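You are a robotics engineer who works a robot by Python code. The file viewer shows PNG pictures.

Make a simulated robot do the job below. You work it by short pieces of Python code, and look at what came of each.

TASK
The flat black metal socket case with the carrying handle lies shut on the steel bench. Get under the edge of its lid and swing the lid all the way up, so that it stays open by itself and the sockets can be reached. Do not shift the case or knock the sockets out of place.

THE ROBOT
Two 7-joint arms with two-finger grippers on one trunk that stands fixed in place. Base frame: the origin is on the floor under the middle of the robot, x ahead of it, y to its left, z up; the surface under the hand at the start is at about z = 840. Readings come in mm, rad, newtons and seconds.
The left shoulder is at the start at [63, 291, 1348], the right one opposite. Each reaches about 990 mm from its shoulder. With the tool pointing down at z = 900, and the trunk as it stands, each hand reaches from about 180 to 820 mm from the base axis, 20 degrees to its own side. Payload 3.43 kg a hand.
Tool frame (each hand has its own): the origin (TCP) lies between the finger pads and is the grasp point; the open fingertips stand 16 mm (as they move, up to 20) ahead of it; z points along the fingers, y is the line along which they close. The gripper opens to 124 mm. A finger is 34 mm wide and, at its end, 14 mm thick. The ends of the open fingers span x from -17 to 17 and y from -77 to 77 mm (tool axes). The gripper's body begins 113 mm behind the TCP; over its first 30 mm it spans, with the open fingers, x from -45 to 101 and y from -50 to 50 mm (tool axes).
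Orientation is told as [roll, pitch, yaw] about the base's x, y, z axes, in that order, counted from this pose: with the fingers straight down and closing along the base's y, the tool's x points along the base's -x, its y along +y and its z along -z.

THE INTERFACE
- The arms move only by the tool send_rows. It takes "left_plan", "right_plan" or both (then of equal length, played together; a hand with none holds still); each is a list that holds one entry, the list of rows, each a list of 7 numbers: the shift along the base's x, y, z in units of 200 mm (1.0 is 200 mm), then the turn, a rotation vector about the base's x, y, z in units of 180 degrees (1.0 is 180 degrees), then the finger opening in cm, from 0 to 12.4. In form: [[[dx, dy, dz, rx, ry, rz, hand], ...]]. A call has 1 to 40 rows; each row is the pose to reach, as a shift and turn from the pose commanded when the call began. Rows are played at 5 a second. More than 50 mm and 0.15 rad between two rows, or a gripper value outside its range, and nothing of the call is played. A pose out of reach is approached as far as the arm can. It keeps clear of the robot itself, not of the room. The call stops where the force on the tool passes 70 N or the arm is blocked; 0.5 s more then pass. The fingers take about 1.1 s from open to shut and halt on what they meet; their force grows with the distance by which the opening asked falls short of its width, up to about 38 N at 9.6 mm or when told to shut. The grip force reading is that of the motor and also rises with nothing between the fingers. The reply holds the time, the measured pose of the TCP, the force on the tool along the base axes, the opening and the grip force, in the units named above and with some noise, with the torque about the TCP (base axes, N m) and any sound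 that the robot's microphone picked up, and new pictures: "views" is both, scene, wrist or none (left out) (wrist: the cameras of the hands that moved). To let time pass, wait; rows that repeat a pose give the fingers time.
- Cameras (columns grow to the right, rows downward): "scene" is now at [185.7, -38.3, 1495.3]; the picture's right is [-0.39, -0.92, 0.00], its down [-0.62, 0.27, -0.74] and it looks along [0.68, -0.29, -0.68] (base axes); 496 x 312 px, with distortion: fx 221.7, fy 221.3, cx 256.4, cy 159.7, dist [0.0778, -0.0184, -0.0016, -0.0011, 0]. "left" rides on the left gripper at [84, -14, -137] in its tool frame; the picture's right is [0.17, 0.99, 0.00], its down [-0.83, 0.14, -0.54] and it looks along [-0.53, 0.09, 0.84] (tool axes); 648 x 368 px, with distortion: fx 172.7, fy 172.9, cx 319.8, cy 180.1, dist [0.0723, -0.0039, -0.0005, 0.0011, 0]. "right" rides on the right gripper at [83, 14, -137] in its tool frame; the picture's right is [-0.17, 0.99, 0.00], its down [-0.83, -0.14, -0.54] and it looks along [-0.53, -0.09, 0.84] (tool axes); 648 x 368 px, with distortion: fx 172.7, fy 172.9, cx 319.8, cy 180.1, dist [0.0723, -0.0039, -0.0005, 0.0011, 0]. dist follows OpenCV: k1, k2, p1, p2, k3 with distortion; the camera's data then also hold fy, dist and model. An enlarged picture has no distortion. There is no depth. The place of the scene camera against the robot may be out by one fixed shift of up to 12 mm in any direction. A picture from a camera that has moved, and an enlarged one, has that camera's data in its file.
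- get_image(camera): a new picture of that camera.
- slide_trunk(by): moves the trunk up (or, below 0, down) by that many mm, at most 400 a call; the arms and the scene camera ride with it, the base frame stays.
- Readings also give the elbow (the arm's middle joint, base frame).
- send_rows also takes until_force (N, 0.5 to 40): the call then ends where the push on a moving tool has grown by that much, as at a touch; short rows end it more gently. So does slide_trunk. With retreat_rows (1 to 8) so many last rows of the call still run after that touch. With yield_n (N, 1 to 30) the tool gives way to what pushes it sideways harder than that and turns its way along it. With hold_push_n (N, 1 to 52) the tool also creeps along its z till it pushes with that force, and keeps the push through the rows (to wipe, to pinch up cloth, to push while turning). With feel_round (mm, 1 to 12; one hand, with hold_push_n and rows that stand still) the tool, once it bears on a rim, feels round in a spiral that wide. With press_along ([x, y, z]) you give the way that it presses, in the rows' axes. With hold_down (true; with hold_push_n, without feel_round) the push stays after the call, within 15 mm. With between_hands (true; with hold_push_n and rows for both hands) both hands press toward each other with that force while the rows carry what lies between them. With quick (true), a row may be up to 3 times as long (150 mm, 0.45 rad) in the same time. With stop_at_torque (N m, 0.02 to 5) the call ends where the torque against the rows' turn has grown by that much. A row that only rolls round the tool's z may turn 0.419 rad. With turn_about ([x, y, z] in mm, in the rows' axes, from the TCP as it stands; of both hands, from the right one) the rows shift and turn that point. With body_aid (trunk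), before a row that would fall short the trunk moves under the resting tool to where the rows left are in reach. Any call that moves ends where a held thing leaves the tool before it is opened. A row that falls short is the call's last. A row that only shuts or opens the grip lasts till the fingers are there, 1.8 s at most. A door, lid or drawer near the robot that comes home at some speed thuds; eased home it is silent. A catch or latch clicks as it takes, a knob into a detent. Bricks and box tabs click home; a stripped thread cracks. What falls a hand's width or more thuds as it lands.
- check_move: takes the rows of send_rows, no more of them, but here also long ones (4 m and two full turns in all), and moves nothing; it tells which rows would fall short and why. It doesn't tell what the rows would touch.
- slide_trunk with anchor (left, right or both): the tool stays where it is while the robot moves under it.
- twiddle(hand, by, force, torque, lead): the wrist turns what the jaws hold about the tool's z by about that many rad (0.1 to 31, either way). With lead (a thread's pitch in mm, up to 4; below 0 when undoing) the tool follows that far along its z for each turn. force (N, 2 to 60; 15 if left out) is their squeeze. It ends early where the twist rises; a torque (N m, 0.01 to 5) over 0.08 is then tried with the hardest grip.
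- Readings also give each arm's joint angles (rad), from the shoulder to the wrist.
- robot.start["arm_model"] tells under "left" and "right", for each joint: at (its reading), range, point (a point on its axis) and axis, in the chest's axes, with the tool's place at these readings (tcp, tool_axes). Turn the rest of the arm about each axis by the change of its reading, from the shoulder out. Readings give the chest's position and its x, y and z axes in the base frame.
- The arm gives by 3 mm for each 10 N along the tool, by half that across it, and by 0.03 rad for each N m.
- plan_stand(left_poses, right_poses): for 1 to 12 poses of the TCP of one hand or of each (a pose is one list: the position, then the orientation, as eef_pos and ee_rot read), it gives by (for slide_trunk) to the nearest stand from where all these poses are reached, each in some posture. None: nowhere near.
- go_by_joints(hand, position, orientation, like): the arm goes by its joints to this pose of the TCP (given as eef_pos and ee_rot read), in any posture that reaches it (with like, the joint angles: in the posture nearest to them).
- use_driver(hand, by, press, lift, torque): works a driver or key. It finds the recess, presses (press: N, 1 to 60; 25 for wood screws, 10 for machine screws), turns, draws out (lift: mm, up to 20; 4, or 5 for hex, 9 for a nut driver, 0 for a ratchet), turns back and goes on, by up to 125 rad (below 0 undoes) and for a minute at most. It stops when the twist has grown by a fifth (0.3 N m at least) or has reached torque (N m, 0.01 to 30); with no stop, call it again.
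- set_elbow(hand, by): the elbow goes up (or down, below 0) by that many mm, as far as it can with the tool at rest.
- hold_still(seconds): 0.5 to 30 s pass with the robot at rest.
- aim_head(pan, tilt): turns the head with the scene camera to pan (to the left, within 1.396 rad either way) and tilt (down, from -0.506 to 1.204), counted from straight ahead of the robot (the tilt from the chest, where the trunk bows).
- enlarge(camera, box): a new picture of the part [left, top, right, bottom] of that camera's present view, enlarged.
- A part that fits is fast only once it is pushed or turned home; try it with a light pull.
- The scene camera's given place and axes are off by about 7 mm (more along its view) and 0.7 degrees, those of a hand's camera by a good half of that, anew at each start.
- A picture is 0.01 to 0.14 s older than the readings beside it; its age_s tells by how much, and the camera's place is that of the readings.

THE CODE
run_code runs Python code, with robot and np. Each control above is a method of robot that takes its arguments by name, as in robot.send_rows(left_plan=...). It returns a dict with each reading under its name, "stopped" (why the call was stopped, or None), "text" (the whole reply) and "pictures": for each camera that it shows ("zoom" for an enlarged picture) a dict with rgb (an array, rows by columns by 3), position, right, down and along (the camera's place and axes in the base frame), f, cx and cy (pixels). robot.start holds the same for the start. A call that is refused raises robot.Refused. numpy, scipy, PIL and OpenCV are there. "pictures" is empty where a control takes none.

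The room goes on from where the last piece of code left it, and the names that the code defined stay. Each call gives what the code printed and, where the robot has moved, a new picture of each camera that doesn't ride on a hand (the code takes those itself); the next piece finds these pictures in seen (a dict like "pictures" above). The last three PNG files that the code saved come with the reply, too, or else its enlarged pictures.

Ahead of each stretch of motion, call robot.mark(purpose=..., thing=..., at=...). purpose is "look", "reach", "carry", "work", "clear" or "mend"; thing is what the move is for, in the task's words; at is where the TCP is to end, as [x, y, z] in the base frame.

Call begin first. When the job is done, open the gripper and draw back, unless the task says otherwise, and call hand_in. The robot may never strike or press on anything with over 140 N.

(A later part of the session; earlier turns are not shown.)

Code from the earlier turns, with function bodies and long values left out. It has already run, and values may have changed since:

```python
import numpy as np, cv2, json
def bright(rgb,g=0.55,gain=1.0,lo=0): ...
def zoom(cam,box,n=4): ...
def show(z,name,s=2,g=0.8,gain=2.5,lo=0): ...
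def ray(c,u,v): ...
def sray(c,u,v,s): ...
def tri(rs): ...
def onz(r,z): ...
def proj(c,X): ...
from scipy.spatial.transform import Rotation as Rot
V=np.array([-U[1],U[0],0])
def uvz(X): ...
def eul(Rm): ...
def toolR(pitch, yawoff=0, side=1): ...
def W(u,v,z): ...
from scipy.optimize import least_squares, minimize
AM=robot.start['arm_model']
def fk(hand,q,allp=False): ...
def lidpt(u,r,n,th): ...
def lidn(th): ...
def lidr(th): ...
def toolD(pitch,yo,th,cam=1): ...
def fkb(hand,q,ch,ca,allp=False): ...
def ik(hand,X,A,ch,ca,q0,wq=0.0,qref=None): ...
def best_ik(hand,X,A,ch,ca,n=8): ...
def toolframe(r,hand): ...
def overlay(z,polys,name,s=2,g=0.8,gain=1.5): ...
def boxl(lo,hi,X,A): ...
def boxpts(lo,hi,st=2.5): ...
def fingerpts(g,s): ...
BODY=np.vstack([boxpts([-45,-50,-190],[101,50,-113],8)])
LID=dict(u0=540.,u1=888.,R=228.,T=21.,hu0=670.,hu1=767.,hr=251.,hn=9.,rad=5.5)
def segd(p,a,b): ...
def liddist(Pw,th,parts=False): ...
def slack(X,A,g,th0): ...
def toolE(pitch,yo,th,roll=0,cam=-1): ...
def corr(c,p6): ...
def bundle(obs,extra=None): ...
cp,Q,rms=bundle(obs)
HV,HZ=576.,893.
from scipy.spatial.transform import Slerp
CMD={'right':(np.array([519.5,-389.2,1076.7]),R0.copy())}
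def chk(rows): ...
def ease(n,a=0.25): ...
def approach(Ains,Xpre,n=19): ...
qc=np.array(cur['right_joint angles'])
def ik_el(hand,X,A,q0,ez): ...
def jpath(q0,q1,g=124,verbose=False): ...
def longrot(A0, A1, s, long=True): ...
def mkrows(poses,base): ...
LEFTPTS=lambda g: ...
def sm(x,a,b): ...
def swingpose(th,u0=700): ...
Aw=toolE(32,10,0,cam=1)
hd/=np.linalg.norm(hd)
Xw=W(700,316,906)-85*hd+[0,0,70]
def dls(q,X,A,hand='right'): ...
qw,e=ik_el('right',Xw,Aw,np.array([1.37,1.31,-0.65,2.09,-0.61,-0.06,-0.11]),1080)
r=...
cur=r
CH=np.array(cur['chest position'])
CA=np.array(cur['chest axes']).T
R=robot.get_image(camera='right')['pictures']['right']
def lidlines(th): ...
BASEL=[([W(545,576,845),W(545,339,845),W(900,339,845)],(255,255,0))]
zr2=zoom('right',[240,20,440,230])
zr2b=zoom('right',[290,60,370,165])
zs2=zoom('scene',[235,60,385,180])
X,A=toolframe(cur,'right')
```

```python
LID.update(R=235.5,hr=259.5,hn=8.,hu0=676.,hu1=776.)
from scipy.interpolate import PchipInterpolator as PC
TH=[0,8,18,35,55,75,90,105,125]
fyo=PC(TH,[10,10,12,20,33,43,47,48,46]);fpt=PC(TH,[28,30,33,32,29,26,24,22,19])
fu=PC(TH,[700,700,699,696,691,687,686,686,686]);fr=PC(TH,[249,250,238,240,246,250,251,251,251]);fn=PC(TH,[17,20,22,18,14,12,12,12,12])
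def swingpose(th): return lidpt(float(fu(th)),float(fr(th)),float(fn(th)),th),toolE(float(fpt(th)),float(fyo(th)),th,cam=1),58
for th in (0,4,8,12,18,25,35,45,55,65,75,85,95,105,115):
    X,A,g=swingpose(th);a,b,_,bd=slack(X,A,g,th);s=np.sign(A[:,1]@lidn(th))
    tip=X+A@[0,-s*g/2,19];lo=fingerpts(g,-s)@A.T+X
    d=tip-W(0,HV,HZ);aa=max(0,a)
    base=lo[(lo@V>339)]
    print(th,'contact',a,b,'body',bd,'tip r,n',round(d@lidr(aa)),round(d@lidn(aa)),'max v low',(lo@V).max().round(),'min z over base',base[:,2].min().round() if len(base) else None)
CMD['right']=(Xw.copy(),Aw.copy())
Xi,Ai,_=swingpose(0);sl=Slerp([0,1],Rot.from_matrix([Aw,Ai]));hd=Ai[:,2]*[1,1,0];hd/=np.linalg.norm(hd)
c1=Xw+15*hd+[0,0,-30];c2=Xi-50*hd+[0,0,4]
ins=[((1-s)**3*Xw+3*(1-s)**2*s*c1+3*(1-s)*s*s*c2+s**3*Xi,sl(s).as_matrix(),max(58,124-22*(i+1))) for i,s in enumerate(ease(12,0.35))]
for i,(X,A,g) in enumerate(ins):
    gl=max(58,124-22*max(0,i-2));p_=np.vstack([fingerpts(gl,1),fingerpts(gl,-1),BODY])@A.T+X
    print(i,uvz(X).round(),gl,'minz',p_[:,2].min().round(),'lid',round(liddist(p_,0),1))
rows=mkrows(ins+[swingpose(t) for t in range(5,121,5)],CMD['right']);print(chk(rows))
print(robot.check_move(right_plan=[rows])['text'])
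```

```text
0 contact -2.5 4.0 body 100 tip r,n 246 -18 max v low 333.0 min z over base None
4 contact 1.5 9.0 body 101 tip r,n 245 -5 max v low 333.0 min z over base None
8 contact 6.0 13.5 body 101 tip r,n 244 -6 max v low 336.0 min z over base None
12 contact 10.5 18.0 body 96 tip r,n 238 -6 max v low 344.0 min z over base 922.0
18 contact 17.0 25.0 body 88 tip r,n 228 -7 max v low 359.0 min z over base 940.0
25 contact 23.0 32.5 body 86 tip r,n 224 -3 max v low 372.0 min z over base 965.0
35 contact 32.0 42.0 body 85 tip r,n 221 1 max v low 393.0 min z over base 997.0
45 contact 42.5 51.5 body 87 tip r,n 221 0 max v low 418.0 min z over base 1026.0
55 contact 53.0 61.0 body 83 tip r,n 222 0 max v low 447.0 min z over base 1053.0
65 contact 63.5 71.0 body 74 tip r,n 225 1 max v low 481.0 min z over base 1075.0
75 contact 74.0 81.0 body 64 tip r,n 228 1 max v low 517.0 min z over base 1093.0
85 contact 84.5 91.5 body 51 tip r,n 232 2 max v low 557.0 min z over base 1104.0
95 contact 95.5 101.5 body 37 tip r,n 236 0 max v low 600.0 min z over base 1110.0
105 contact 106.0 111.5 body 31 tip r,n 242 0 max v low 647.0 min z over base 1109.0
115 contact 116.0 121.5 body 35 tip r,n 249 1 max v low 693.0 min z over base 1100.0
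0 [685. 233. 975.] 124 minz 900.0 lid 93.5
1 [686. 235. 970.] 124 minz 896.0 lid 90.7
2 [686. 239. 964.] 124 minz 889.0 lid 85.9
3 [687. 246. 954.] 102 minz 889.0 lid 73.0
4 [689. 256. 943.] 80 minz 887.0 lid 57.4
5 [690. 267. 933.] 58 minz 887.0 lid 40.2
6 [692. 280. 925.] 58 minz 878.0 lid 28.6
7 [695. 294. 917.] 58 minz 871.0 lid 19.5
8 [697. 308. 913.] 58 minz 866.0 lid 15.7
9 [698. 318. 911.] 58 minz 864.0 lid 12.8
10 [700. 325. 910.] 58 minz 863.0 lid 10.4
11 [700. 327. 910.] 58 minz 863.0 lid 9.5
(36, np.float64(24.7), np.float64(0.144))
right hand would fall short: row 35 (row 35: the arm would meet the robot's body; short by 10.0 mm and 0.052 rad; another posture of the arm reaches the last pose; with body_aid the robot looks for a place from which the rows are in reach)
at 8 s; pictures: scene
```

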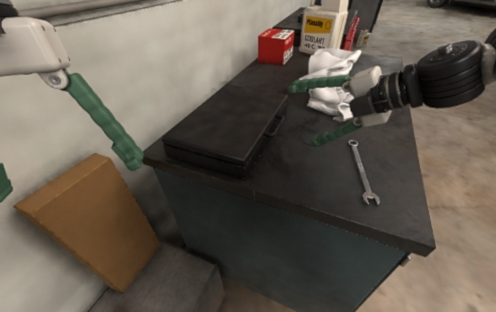

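```python
def brief(r):
    X=np.array(r['right_eef_pos'])
    print('t',r['time'],'stopped',r['stopped'],'uvz',uvz(X).round(1),'F uvz',uvz(np.array(r['right_wrist_force'])).round(1),'T',r['right_ft_torque'],'gap',r['right_finger_gap'],r['right_finger_force'],'q',r['right_joint angles'],'elbow',r['right_elbow'])
    for l in r['text'].split('\n'):
        if ':' not in l or 'sound' in l or 'short' in l: print('  >>',l)
def run(poses,**kw):
    global cur
    rows=mkrows(poses,CMD['right']);print(chk(rows))
    r=robot.send_rows(right_plan=[rows],**kw);cur=r
    CMD['right']=(poses[-1][0].copy(),poses[-1][1].copy()) if not r['stopped'] else toolframe(r,'right')
    brief(r);X,A=toolframe(r,'right');print('err',(X-poses[-1][0]).round(1),Rot.from_matrix(A@poses[-1][1].T).magnitude().round(3));return r
robot.mark(purpose='reach',thing="edge of the socket case's lid, under its handle",at=[float(x) for x in Xi])
r=run(ins)
def fingl(X,A,g): return [(boxl([-17,g/2,6],[17,g/2+14,19],X,A),(255,0,255)),(boxl([-17,-g/2-14,6],[17,-g/2,19],X,A),(255,0,255))]
X,A=toolframe(cur,'right')
zs3=zoom('scene',[235,85,335,160]);overlay(corr(zs3,cp[0]),fingl(X,A,58),'a.png',2.5,gain=2.5)
zr3=zoom('right',[220,60,440,280]);overlay(corr(zr3,cp[2]),lidlines(0)+BASEL+fingl(X,A,58),'b.png',2,gain=3)
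zl3=zoom('left',[80,160,200,260]);overlay(corr(zl3,cp[1]),fingl(X,A,58),'c.png',2,gain=2.5)
```

```text
(12, np.float64(16.4), np.float64(0.009))
t 10.7 stopped None uvz [699.4 328.2 909.8] F uvz [0.3 0.5 0.2] T [0.03, 0.0, 0.01] gap 58.1 0.0 q [1.58, 1.082, -0.894, 1.976, -0.651, -0.293, -0.096] elbow [282.2, -621.4, 1015.2]
Traceback (most recent call last):
  File "code26", line 14, in <module>
    r=run(ins)
  File "code26", line 12, in run
    brief(r);X,A=toolframe(r,'right');print('err',(X-poses[-1][0]).round(1),Rot.from_matrix(A@poses[-1][1].T).magnitude().round(3));return r
                                                                            ^^^^^^^^^^^^^^^^^^^^^^^^^^^^^^^^^^^^^^^^^^^^^^^^^^^
AttributeError: 'float' object has no attribute 'round'
at 11 s; pictures: scene
```

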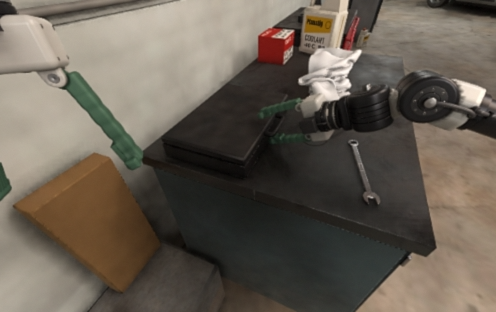

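```python
def run(poses,**kw):
    global cur
    rows=mkrows(poses,CMD['right']);print(chk(rows))
    r=robot.send_rows(right_plan=[rows],**kw);cur=r
    CMD['right']=(poses[-1][0].copy(),poses[-1][1].copy()) if not r['stopped'] else toolframe(r,'right')
    brief(r);X,A=toolframe(r,'right');print('err',(X-poses[-1][0]).round(1),round(float(Rot.from_matrix(A@poses[-1][1].T).magnitude()),3));return r
def fingl(X,A,g): return [(boxl([-17,g/2,6],[17,g/2+14,19],X,A),(255,0,255)),(boxl([-17,-g/2-14,6],[17,-g/2,19],X,A),(255,0,255))]
X,A=toolframe(cur,'right');print(X-CMD['right'][0],Rot.from_matrix(A@CMD['right'][1].T).magnitude())
zs3=zoom('scene',[235,85,335,160]);overlay(corr(zs3,cp[0]),fingl(X,A,58),'a.png',2.5,gain=2.5)
zr3=zoom('right',[220,60,440,280]);overlay(corr(zr3,cp[2]),lidlines(0)+BASEL+fingl(X,A,58),'b.png',2,gain=3)
zl3=zoom('left',[80,160,200,260]);overlay(corr(zl3,cp[1]),fingl(X,A,58),'c.png',2,gain=2.5)
```

```text
[ 0.41696985  1.30094064 -0.2       ] 0.004154399948177215
at 11 s; pictures: a.png, b.png, c.png
```

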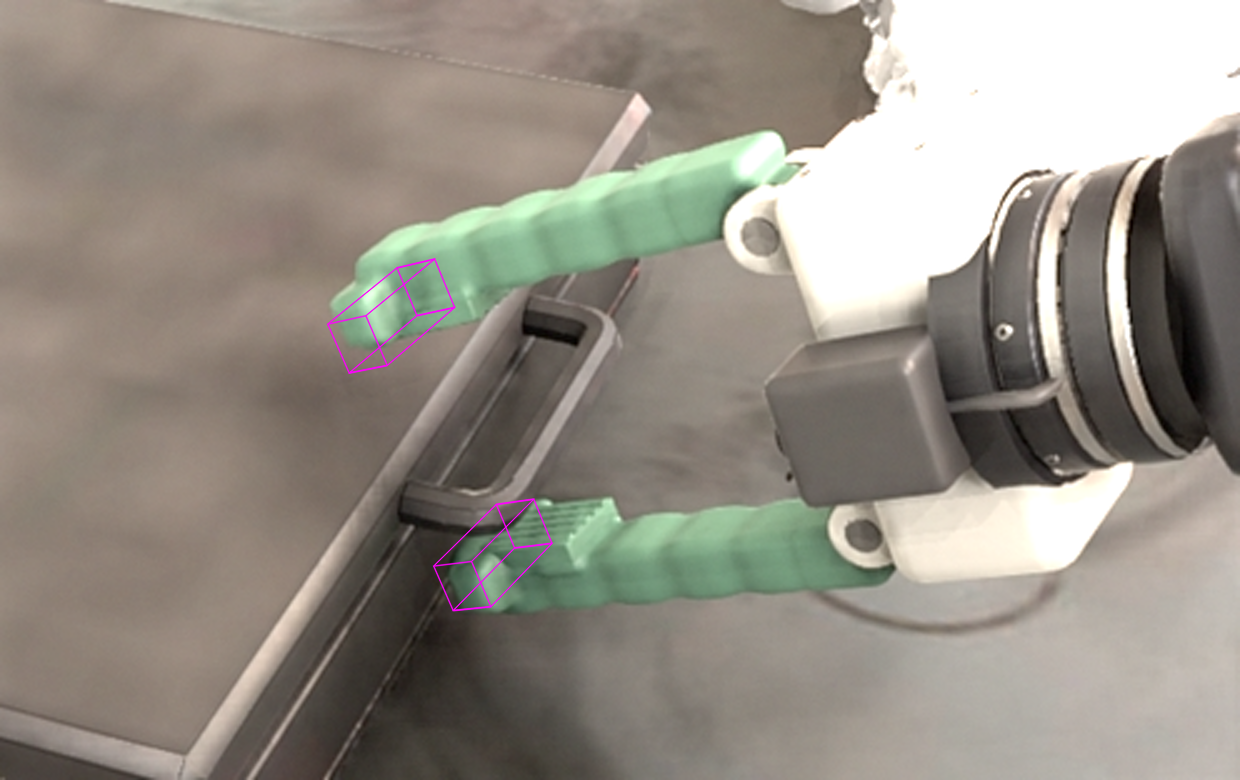

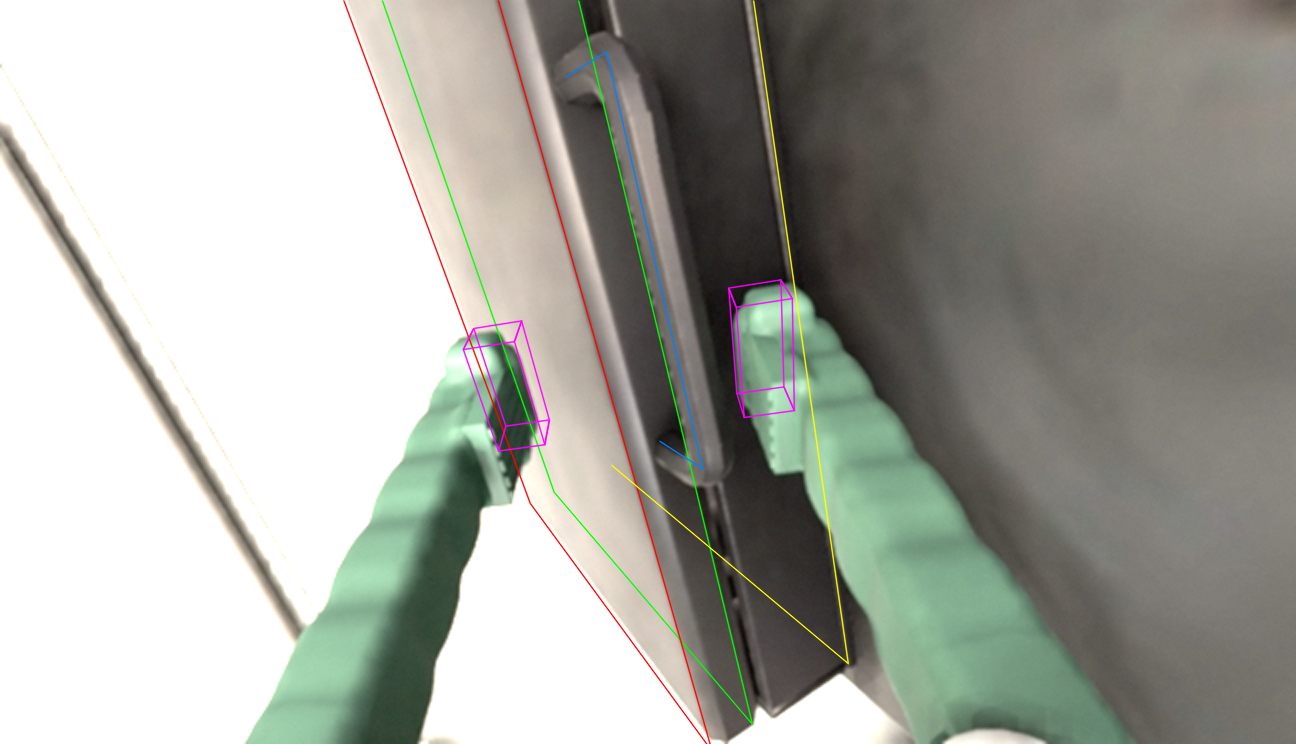

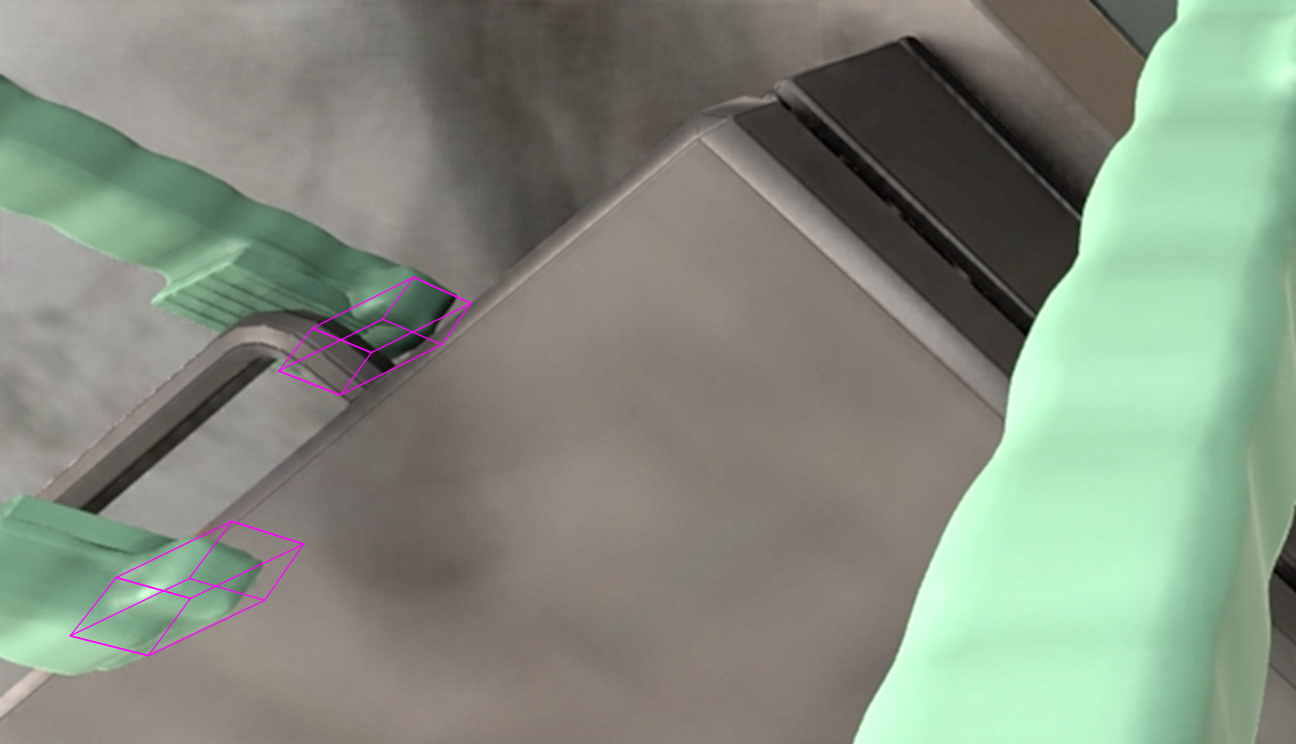

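```python
ps=[swingpose(t) for t in np.arange(1,11.1,1.0)]
robot.mark(purpose='work',thing="lid of the socket case",at=[float(x) for x in ps[-1][0]])
r=run(ps,until_force=16)
X,A=toolframe(cur,'right')
zs4=zoom('scene',[150,55,340,185]);overlay(corr(zs4,cp[0]),lidlines(9)+BASEL,'a.png',2.5,gain=2.5)
zr4=zoom('right',[220,60,440,280]);overlay(corr(zr4,cp[2]),lidlines(9)+BASEL,'b.png',2,gain=3)
```

```text
(11, np.float64(4.9), np.float64(0.007))
t 13.3 stopped None uvz [700.1 335.4 959.9] F uvz [-0.9 -2.5 -1.7] T [-0.01, 0.04, 0.03] gap 58.4 0.8 q [1.747, 1.03, -0.873, 1.955, -0.883, -0.288, 0.0] elbow [311.9, -607.8, 1037.1]
err [-1.  -1.3 -0.7] 0.004
at 13 s; pictures: scene, a.png, b.png
```

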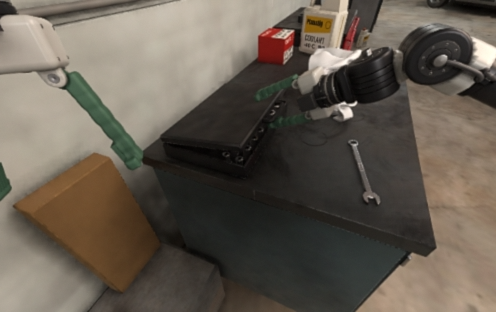

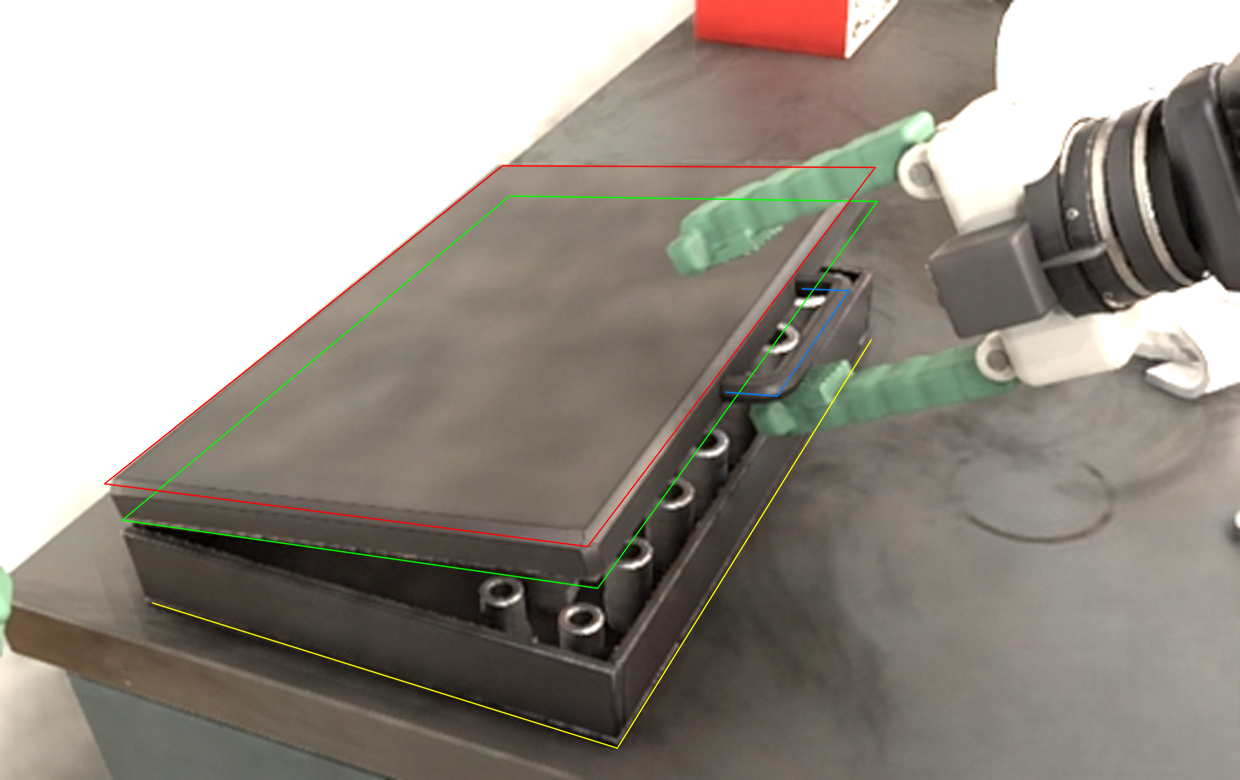

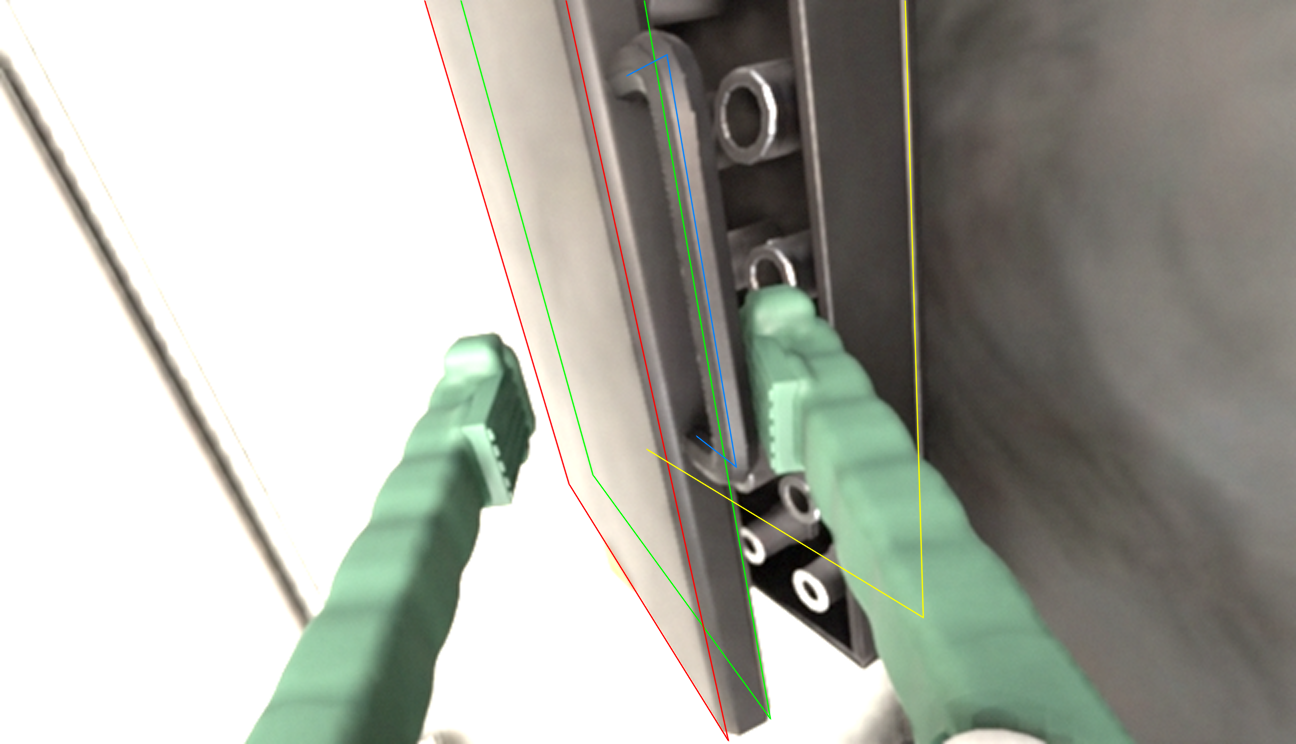

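```python
ps=[swingpose(11+(77-11)*s) for s in ease(24,0.2)]
rows=mkrows(ps,CMD['right']);t=robot.check_move(right_plan=[rows])['text'];print(t)
assert 'every row' in t
robot.mark(purpose='work',thing="lid of the socket case",at=[float(x) for x in ps[-1][0]])
r=run(ps)
X,A=toolframe(cur,'right')
zs5=zoom('scene',[110,0,340,185]);overlay(corr(zs5,cp[0]),lidlines(76)+BASEL,'a.png',2.5,gain=2.)
zr5=zoom('right',[220,60,440,280]);overlay(corr(zr5,cp[2]),lidlines(76),'b.png',2,gain=2)
L5=robot.get_image(camera='left')['pictures']['left'];show(L5,'c.png',2,gain=1.6)
```

```text
every row is in reach
(24, np.float64(14.6), np.float64(0.062))
t 18.4 stopped None uvz [ 686.2  530.9 1138.6] F uvz [-0.9 -0.5  0.1] T [-0.03, 0.06, -0.03] gap 57.9 0.5 q [2.45, 0.323, -1.339, 1.412, -1.258, -0.787, -0.08] elbow [473.1, -383.3, 1214.8]
err [-0.8  0.1 -0.9] 0.006
at 18 s; pictures: scene, a.png, b.png, c.png
```

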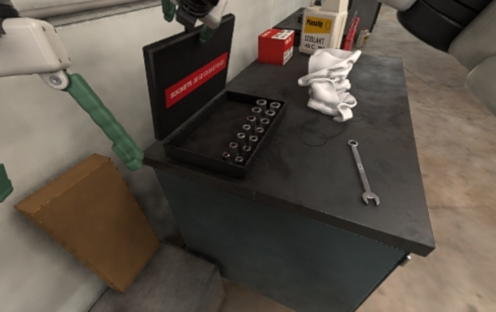

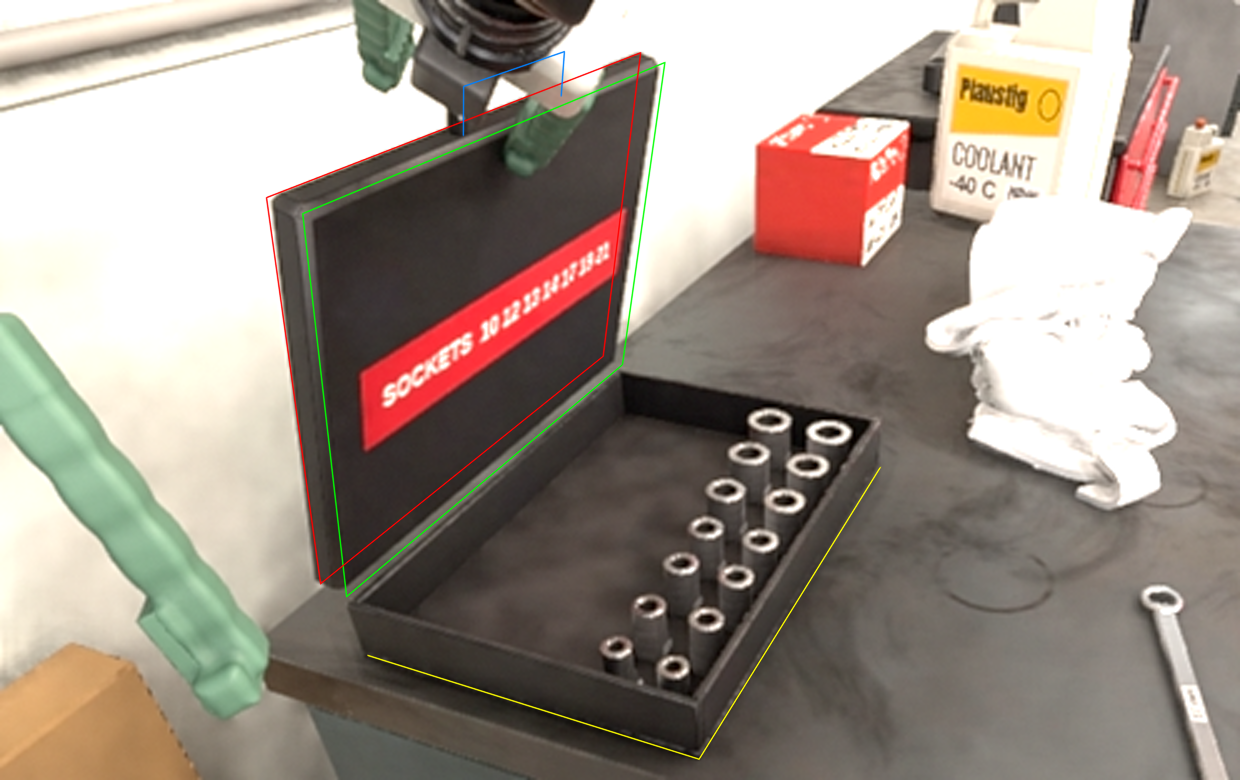

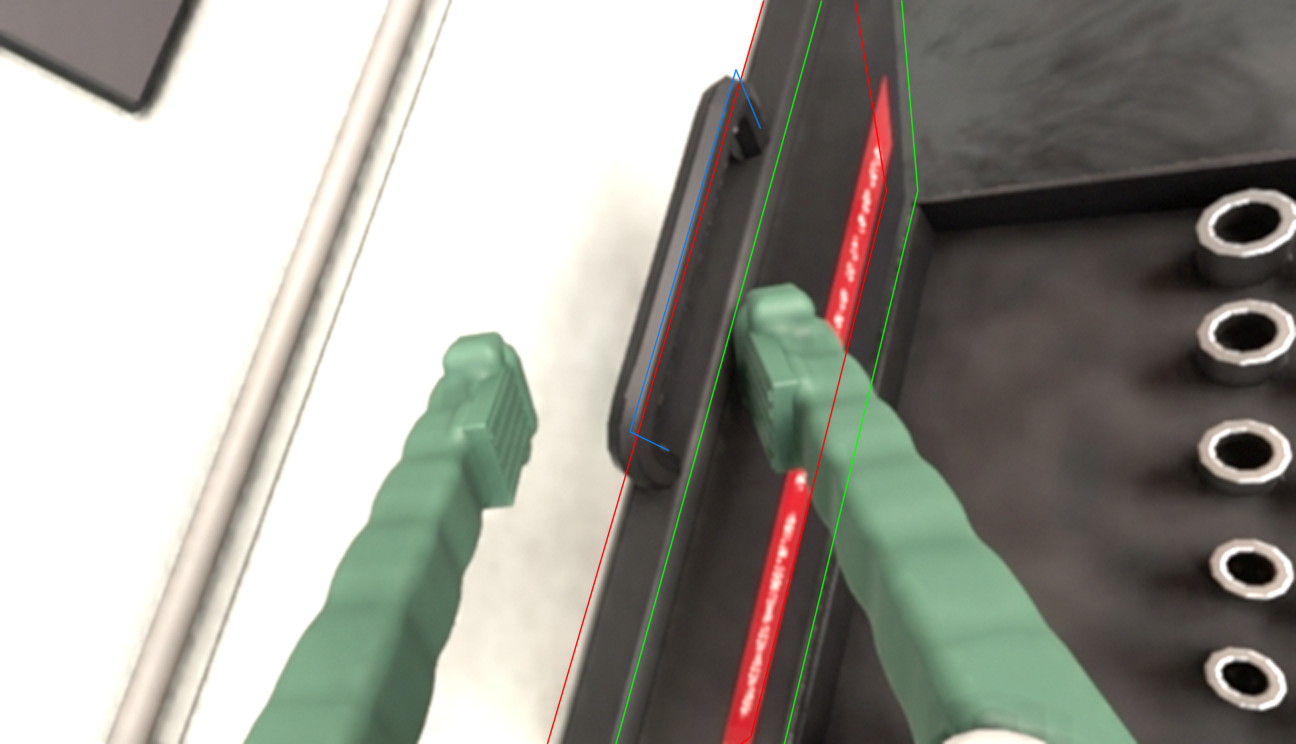

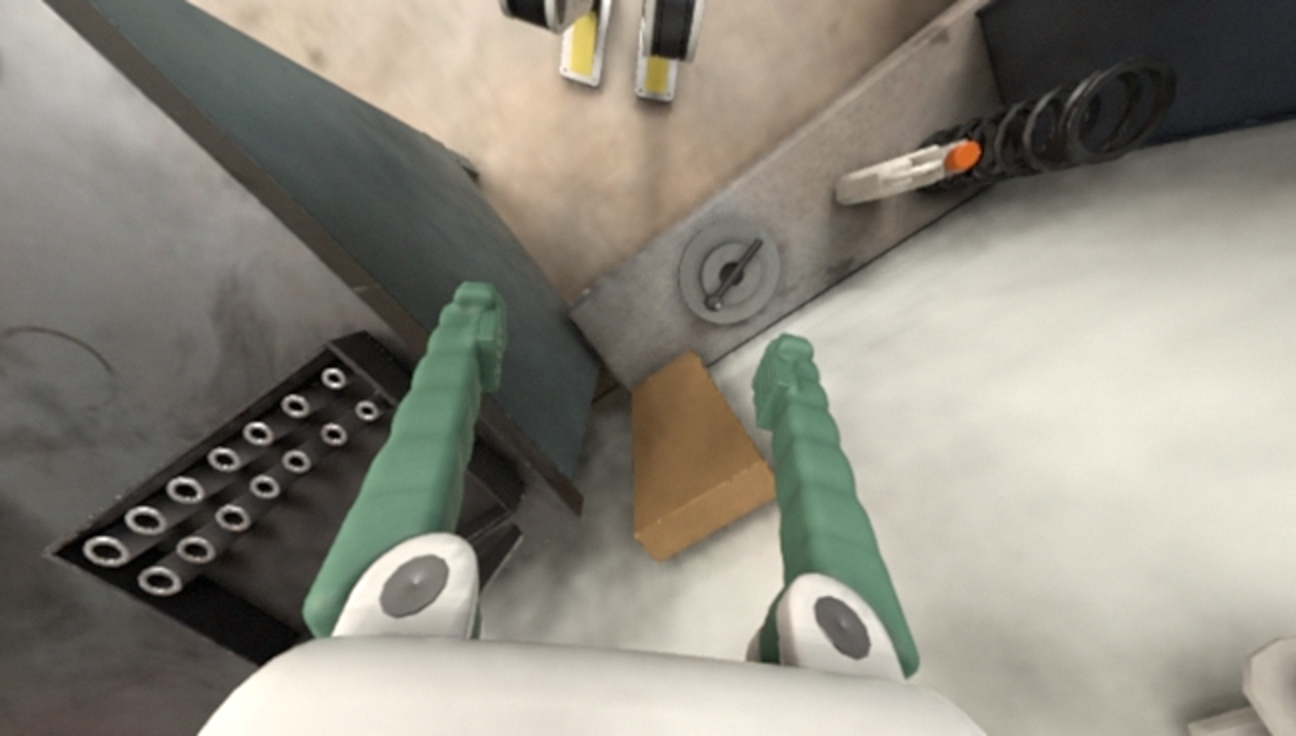

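```python
def lidangle(z,u,v,s,r=233,n=2):
    # near front corner of the lid's rim
    c=corr(z,cp[0]);f=lambda t:np.linalg.norm((proj(c,lidpt(547,r,n,t))[0]+.5)*s-.5-[u,v])
    ts=np.arange(60,130,.1);e=[f(t) for t in ts];return ts[np.argmin(e)].round(1),round(min(e),1)
print(lidangle(zs5,303,213,2.5,233,0))
LID.update(hu0=673.,hr=258.)
for g in (58,52,48,44):
    print(g,[tuple(None if x is None else float(x) for x in slack(*swingpose(th)[:2],g,th)[:2]) for th in (80,85,90,95,100,105,110,115)])
ps=[swingpose(t) for t in np.arange(78,121,1.5)]
print(len(ps),robot.check_move(right_plan=[mkrows(ps,CMD['right'])])['text'])
```

```text
(np.float64(76.5), np.float64(2.9))
58 [(79.5, 86.0), (84.5, 91.0), (90.0, 96.0), (95.5, 101.0), (100.5, 106.0), (106.0, 111.0), (111.0, 116.0), (116.0, 121.0)]
52 [(80.0, 85.0), (85.5, 90.5), (90.5, 95.0), (96.0, 100.0), (101.0, 105.0), (106.5, 110.0), (111.5, 115.0), (116.5, 120.0)]
48 [(80.5, 84.5), (86.0, 89.5), (91.0, 94.5), (96.5, 99.5), (101.5, 104.5), (107.0, 109.5), (112.0, 114.5), (117.0, 119.0)]
44 [(81.0, 84.0), (86.0, 89.0), (91.5, 94.0), (96.5, 99.0), (102.0, 104.0), (107.0, 108.5), (112.5, 113.5), (117.5, 118.5)]
29 every row is in reach
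at 18 s; pictures: scene
```

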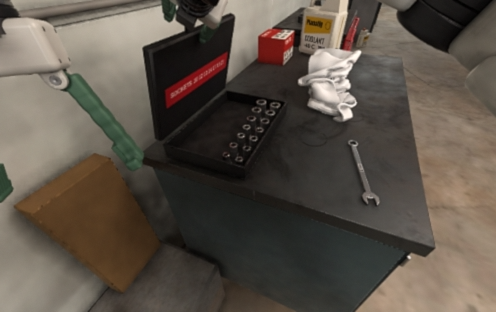

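```python
def sp(t,g=51): X,A,_=swingpose(t);return X,A,g
ps=[sp(t) for t in np.linspace(77,90,14)[1:]]
robot.mark(purpose='work',thing="lid of the socket case",at=[float(x) for x in ps[-1][0]])
r=run(ps,until_force=4)
def look(th):
    global zs6,zr6
    zs6=zoom('scene',[90,0,320,185]);overlay(corr(zs6,cp[0]),lidlines(th)+BASEL,'a.png',2.5,gain=2.)
    zr6=zoom('right',[220,60,440,280]);overlay(corr(zr6,cp[2]),lidlines(th),'b.png',2,gain=2)
look(91)
```

```text
(13, np.float64(4.4), np.float64(0.021))
t 21.4 stopped None uvz [ 686.  588. 1145.] F uvz [-0.2 -1.1  0.4] T [-0.01, -0.02, -0.01] gap 51.1 0.8 q [2.499, 0.155, -1.461, 1.154, -1.131, -0.766, -0.4] elbow [478.6, -318.9, 1232.1]
err [-0.  0.  1.] 0.003
at 21 s; pictures: scene, a.png, b.png
```

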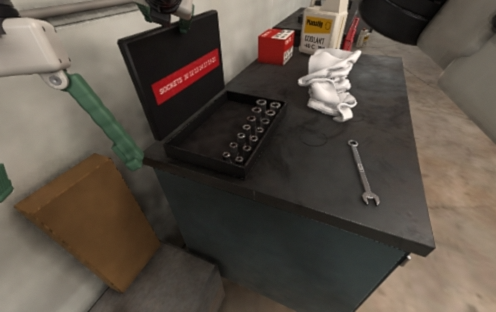

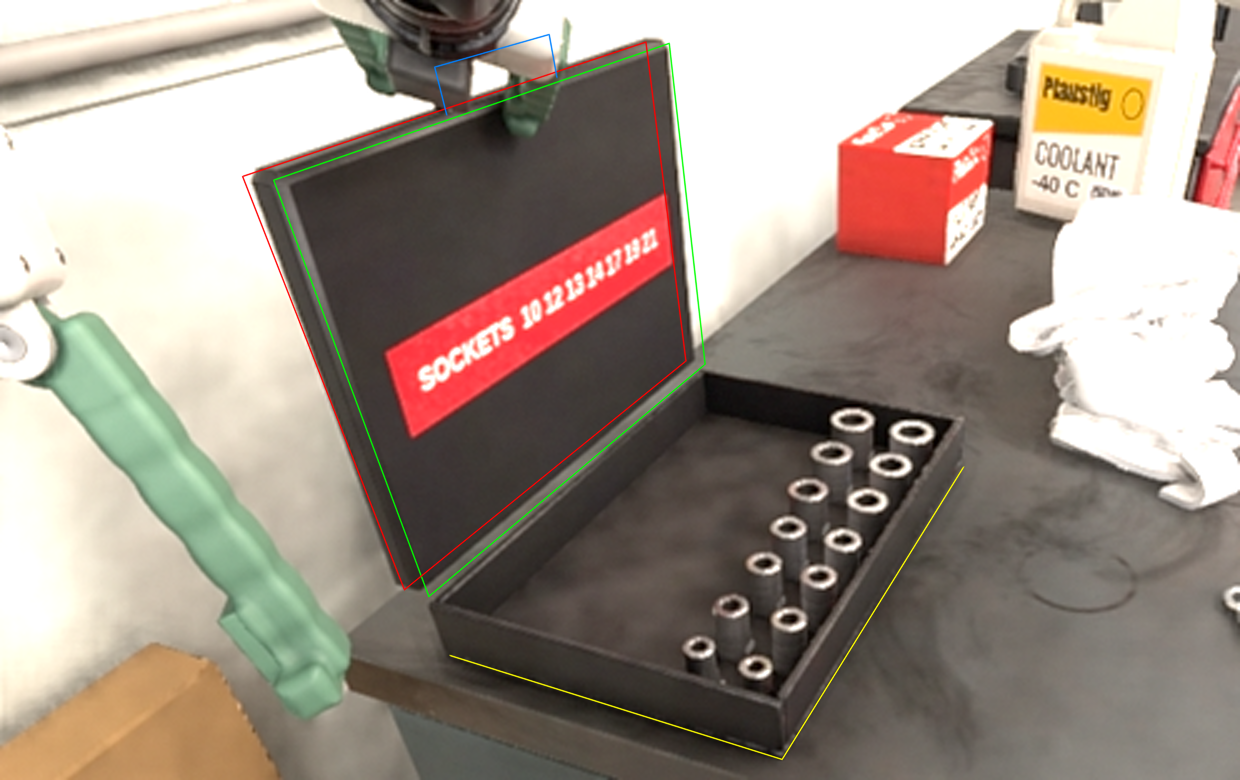

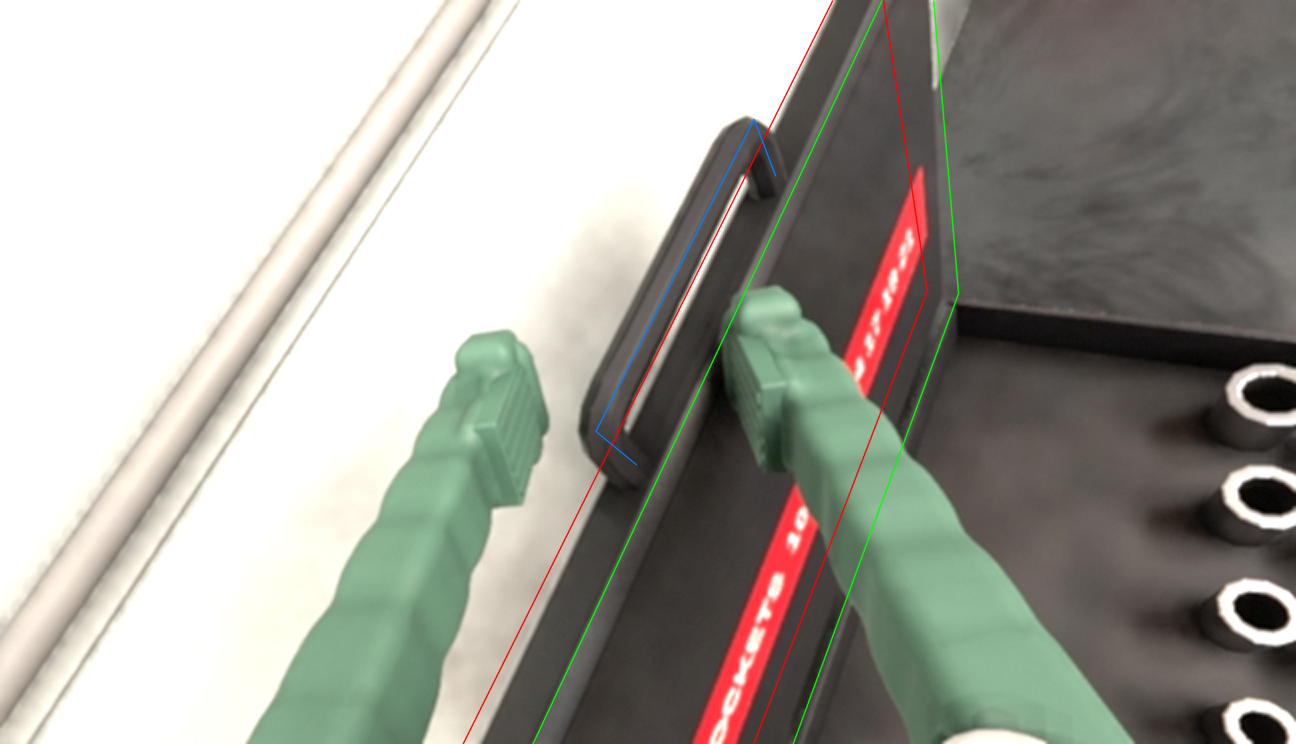

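```python
ps=[sp(t) for t in np.linspace(90,101,21)[1:]]
robot.mark(purpose='work',thing="lid of the socket case",at=[float(x) for x in ps[-1][0]])
r=run(ps,until_force=2.5)
def handth():
    X=np.array(cur['right_eef_pos']);ts=np.arange(70,125,.1);return round(float(ts[np.argmin([np.linalg.norm(sp(t)[0]-X) for t in ts])]),1)
print(handth());look(handth()+1)
```

```text
(20, np.float64(2.4), np.float64(0.014))
t 25.8 stopped None uvz [ 685.3  636.1 1136.4] F uvz [-0.1 -0.6  0.2] T [-0.03, 0.01, 0.0] gap 51.1 0.2 q [2.519, 0.017, -1.59, 0.93, -0.983, -0.688, -0.705] elbow [474.5, -265.0, 1233.7]
err [-0.2  0.8 -0.7] 0.002
101.1
at 26 s; pictures: scene, a.png, b.png
```

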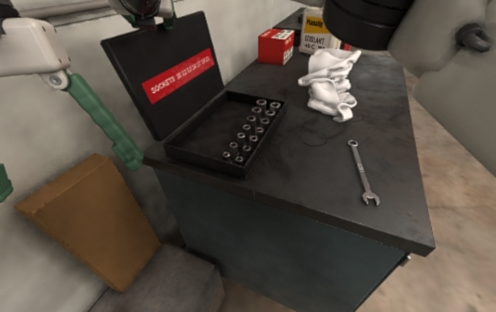

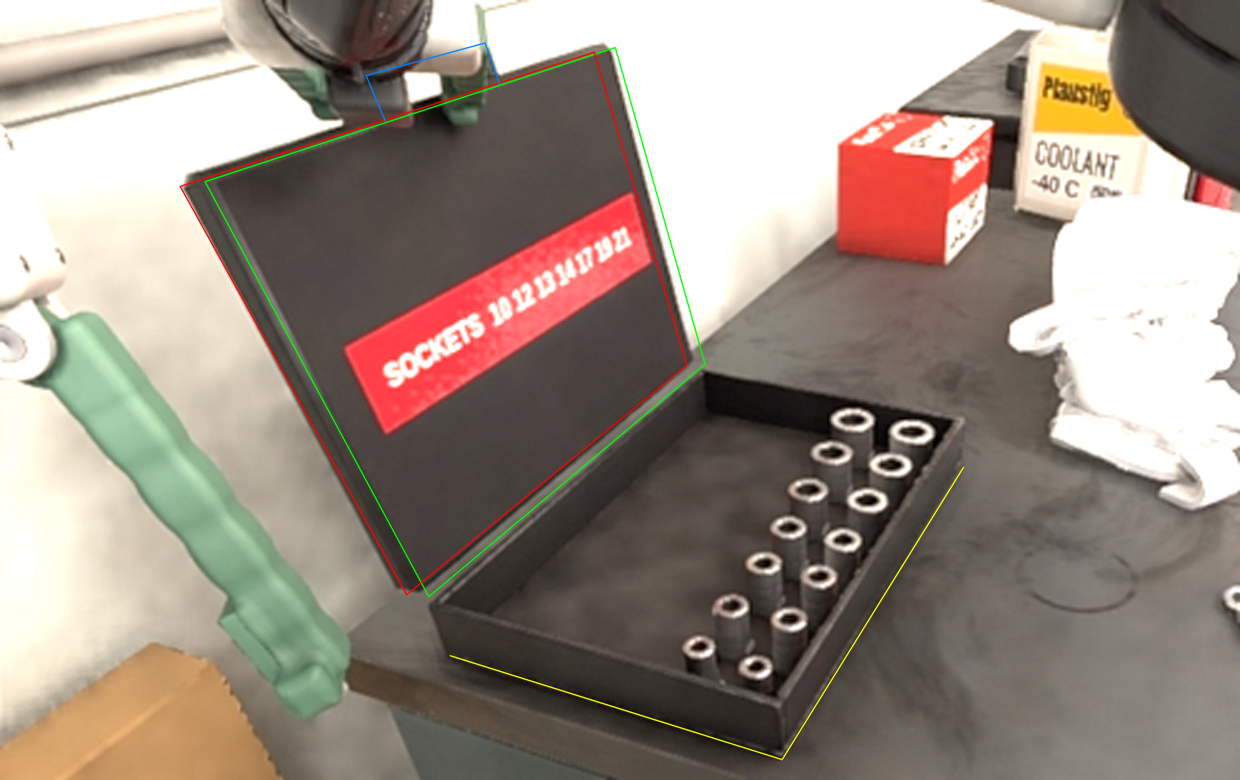

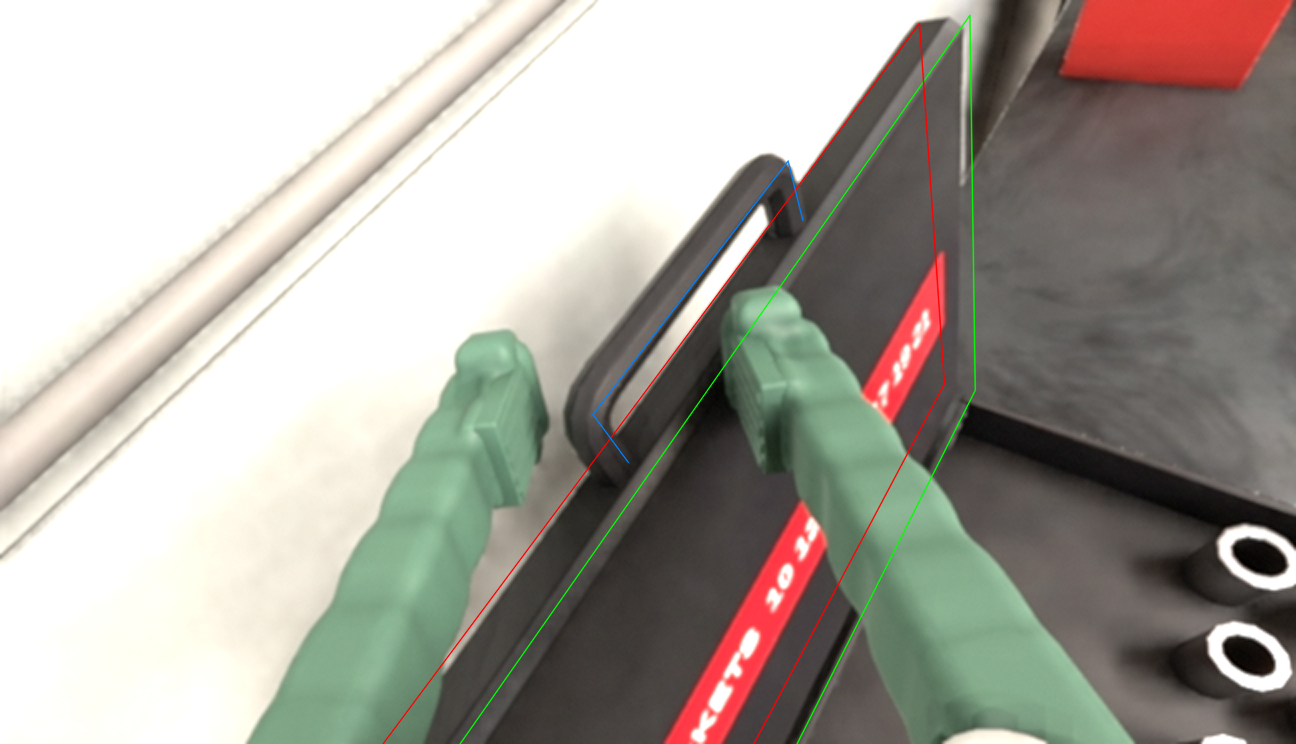

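```python
pt101=float(fpt(101))
def sp(t,g=51):
    X,A,_=swingpose(t)
    if t>101:
        k=sm(t,101,110);X=lidpt(686,251+2*k,12,t);A=toolE(pt101-0.05*(t-101),float(fyo(t)),t,cam=1)
    return X,A,g
print([tuple(None if x is None else float(x) for x in slack(*sp(th),th)) for th in (102,106,110,114,118)])
ps=[sp(t) for t in np.linspace(101,113,23)[1:]]
t=robot.check_move(right_plan=[mkrows(ps,CMD['right'])])['text'];print(t)
assert 'every row' in t
robot.mark(purpose='work',thing="lid of the socket case",at=[float(x) for x in ps[-1][0]])
r=run(ps,until_force=2.5)
print(handth());look(handth()+1)
```

```text
[(103.5, 107.0, -5.2, 32.0), (107.5, 111.0, -5.3, 32.0), (111.5, 115.0, -5.3, 33.0), (116.0, 119.0, -5.4, 35.0), (120.0, 122.5, -5.2, 37.0)]
every row is in reach
(22, np.float64(2.4), np.float64(0.014))
t 31.0 stopped stopped in row 22 (right hand): the force on the tool changed by as much as was asked; the commanded pose now lies on the row's line, as far along as the tool got uvz [ 686.   685.1 1121.9] F uvz [-0.4  0.2  0.4] T [0.02, -0.03, -0.01] gap 51.1 0.2 q [2.506, -0.171, -1.731, 0.597, -0.84, -0.518, -1.07] elbow [468.6, -194.6, 1218.7]
err [-0.6 -0.6  0.7] 0.004
112.8
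at 31 s; pictures: scene, a.png, b.png
```

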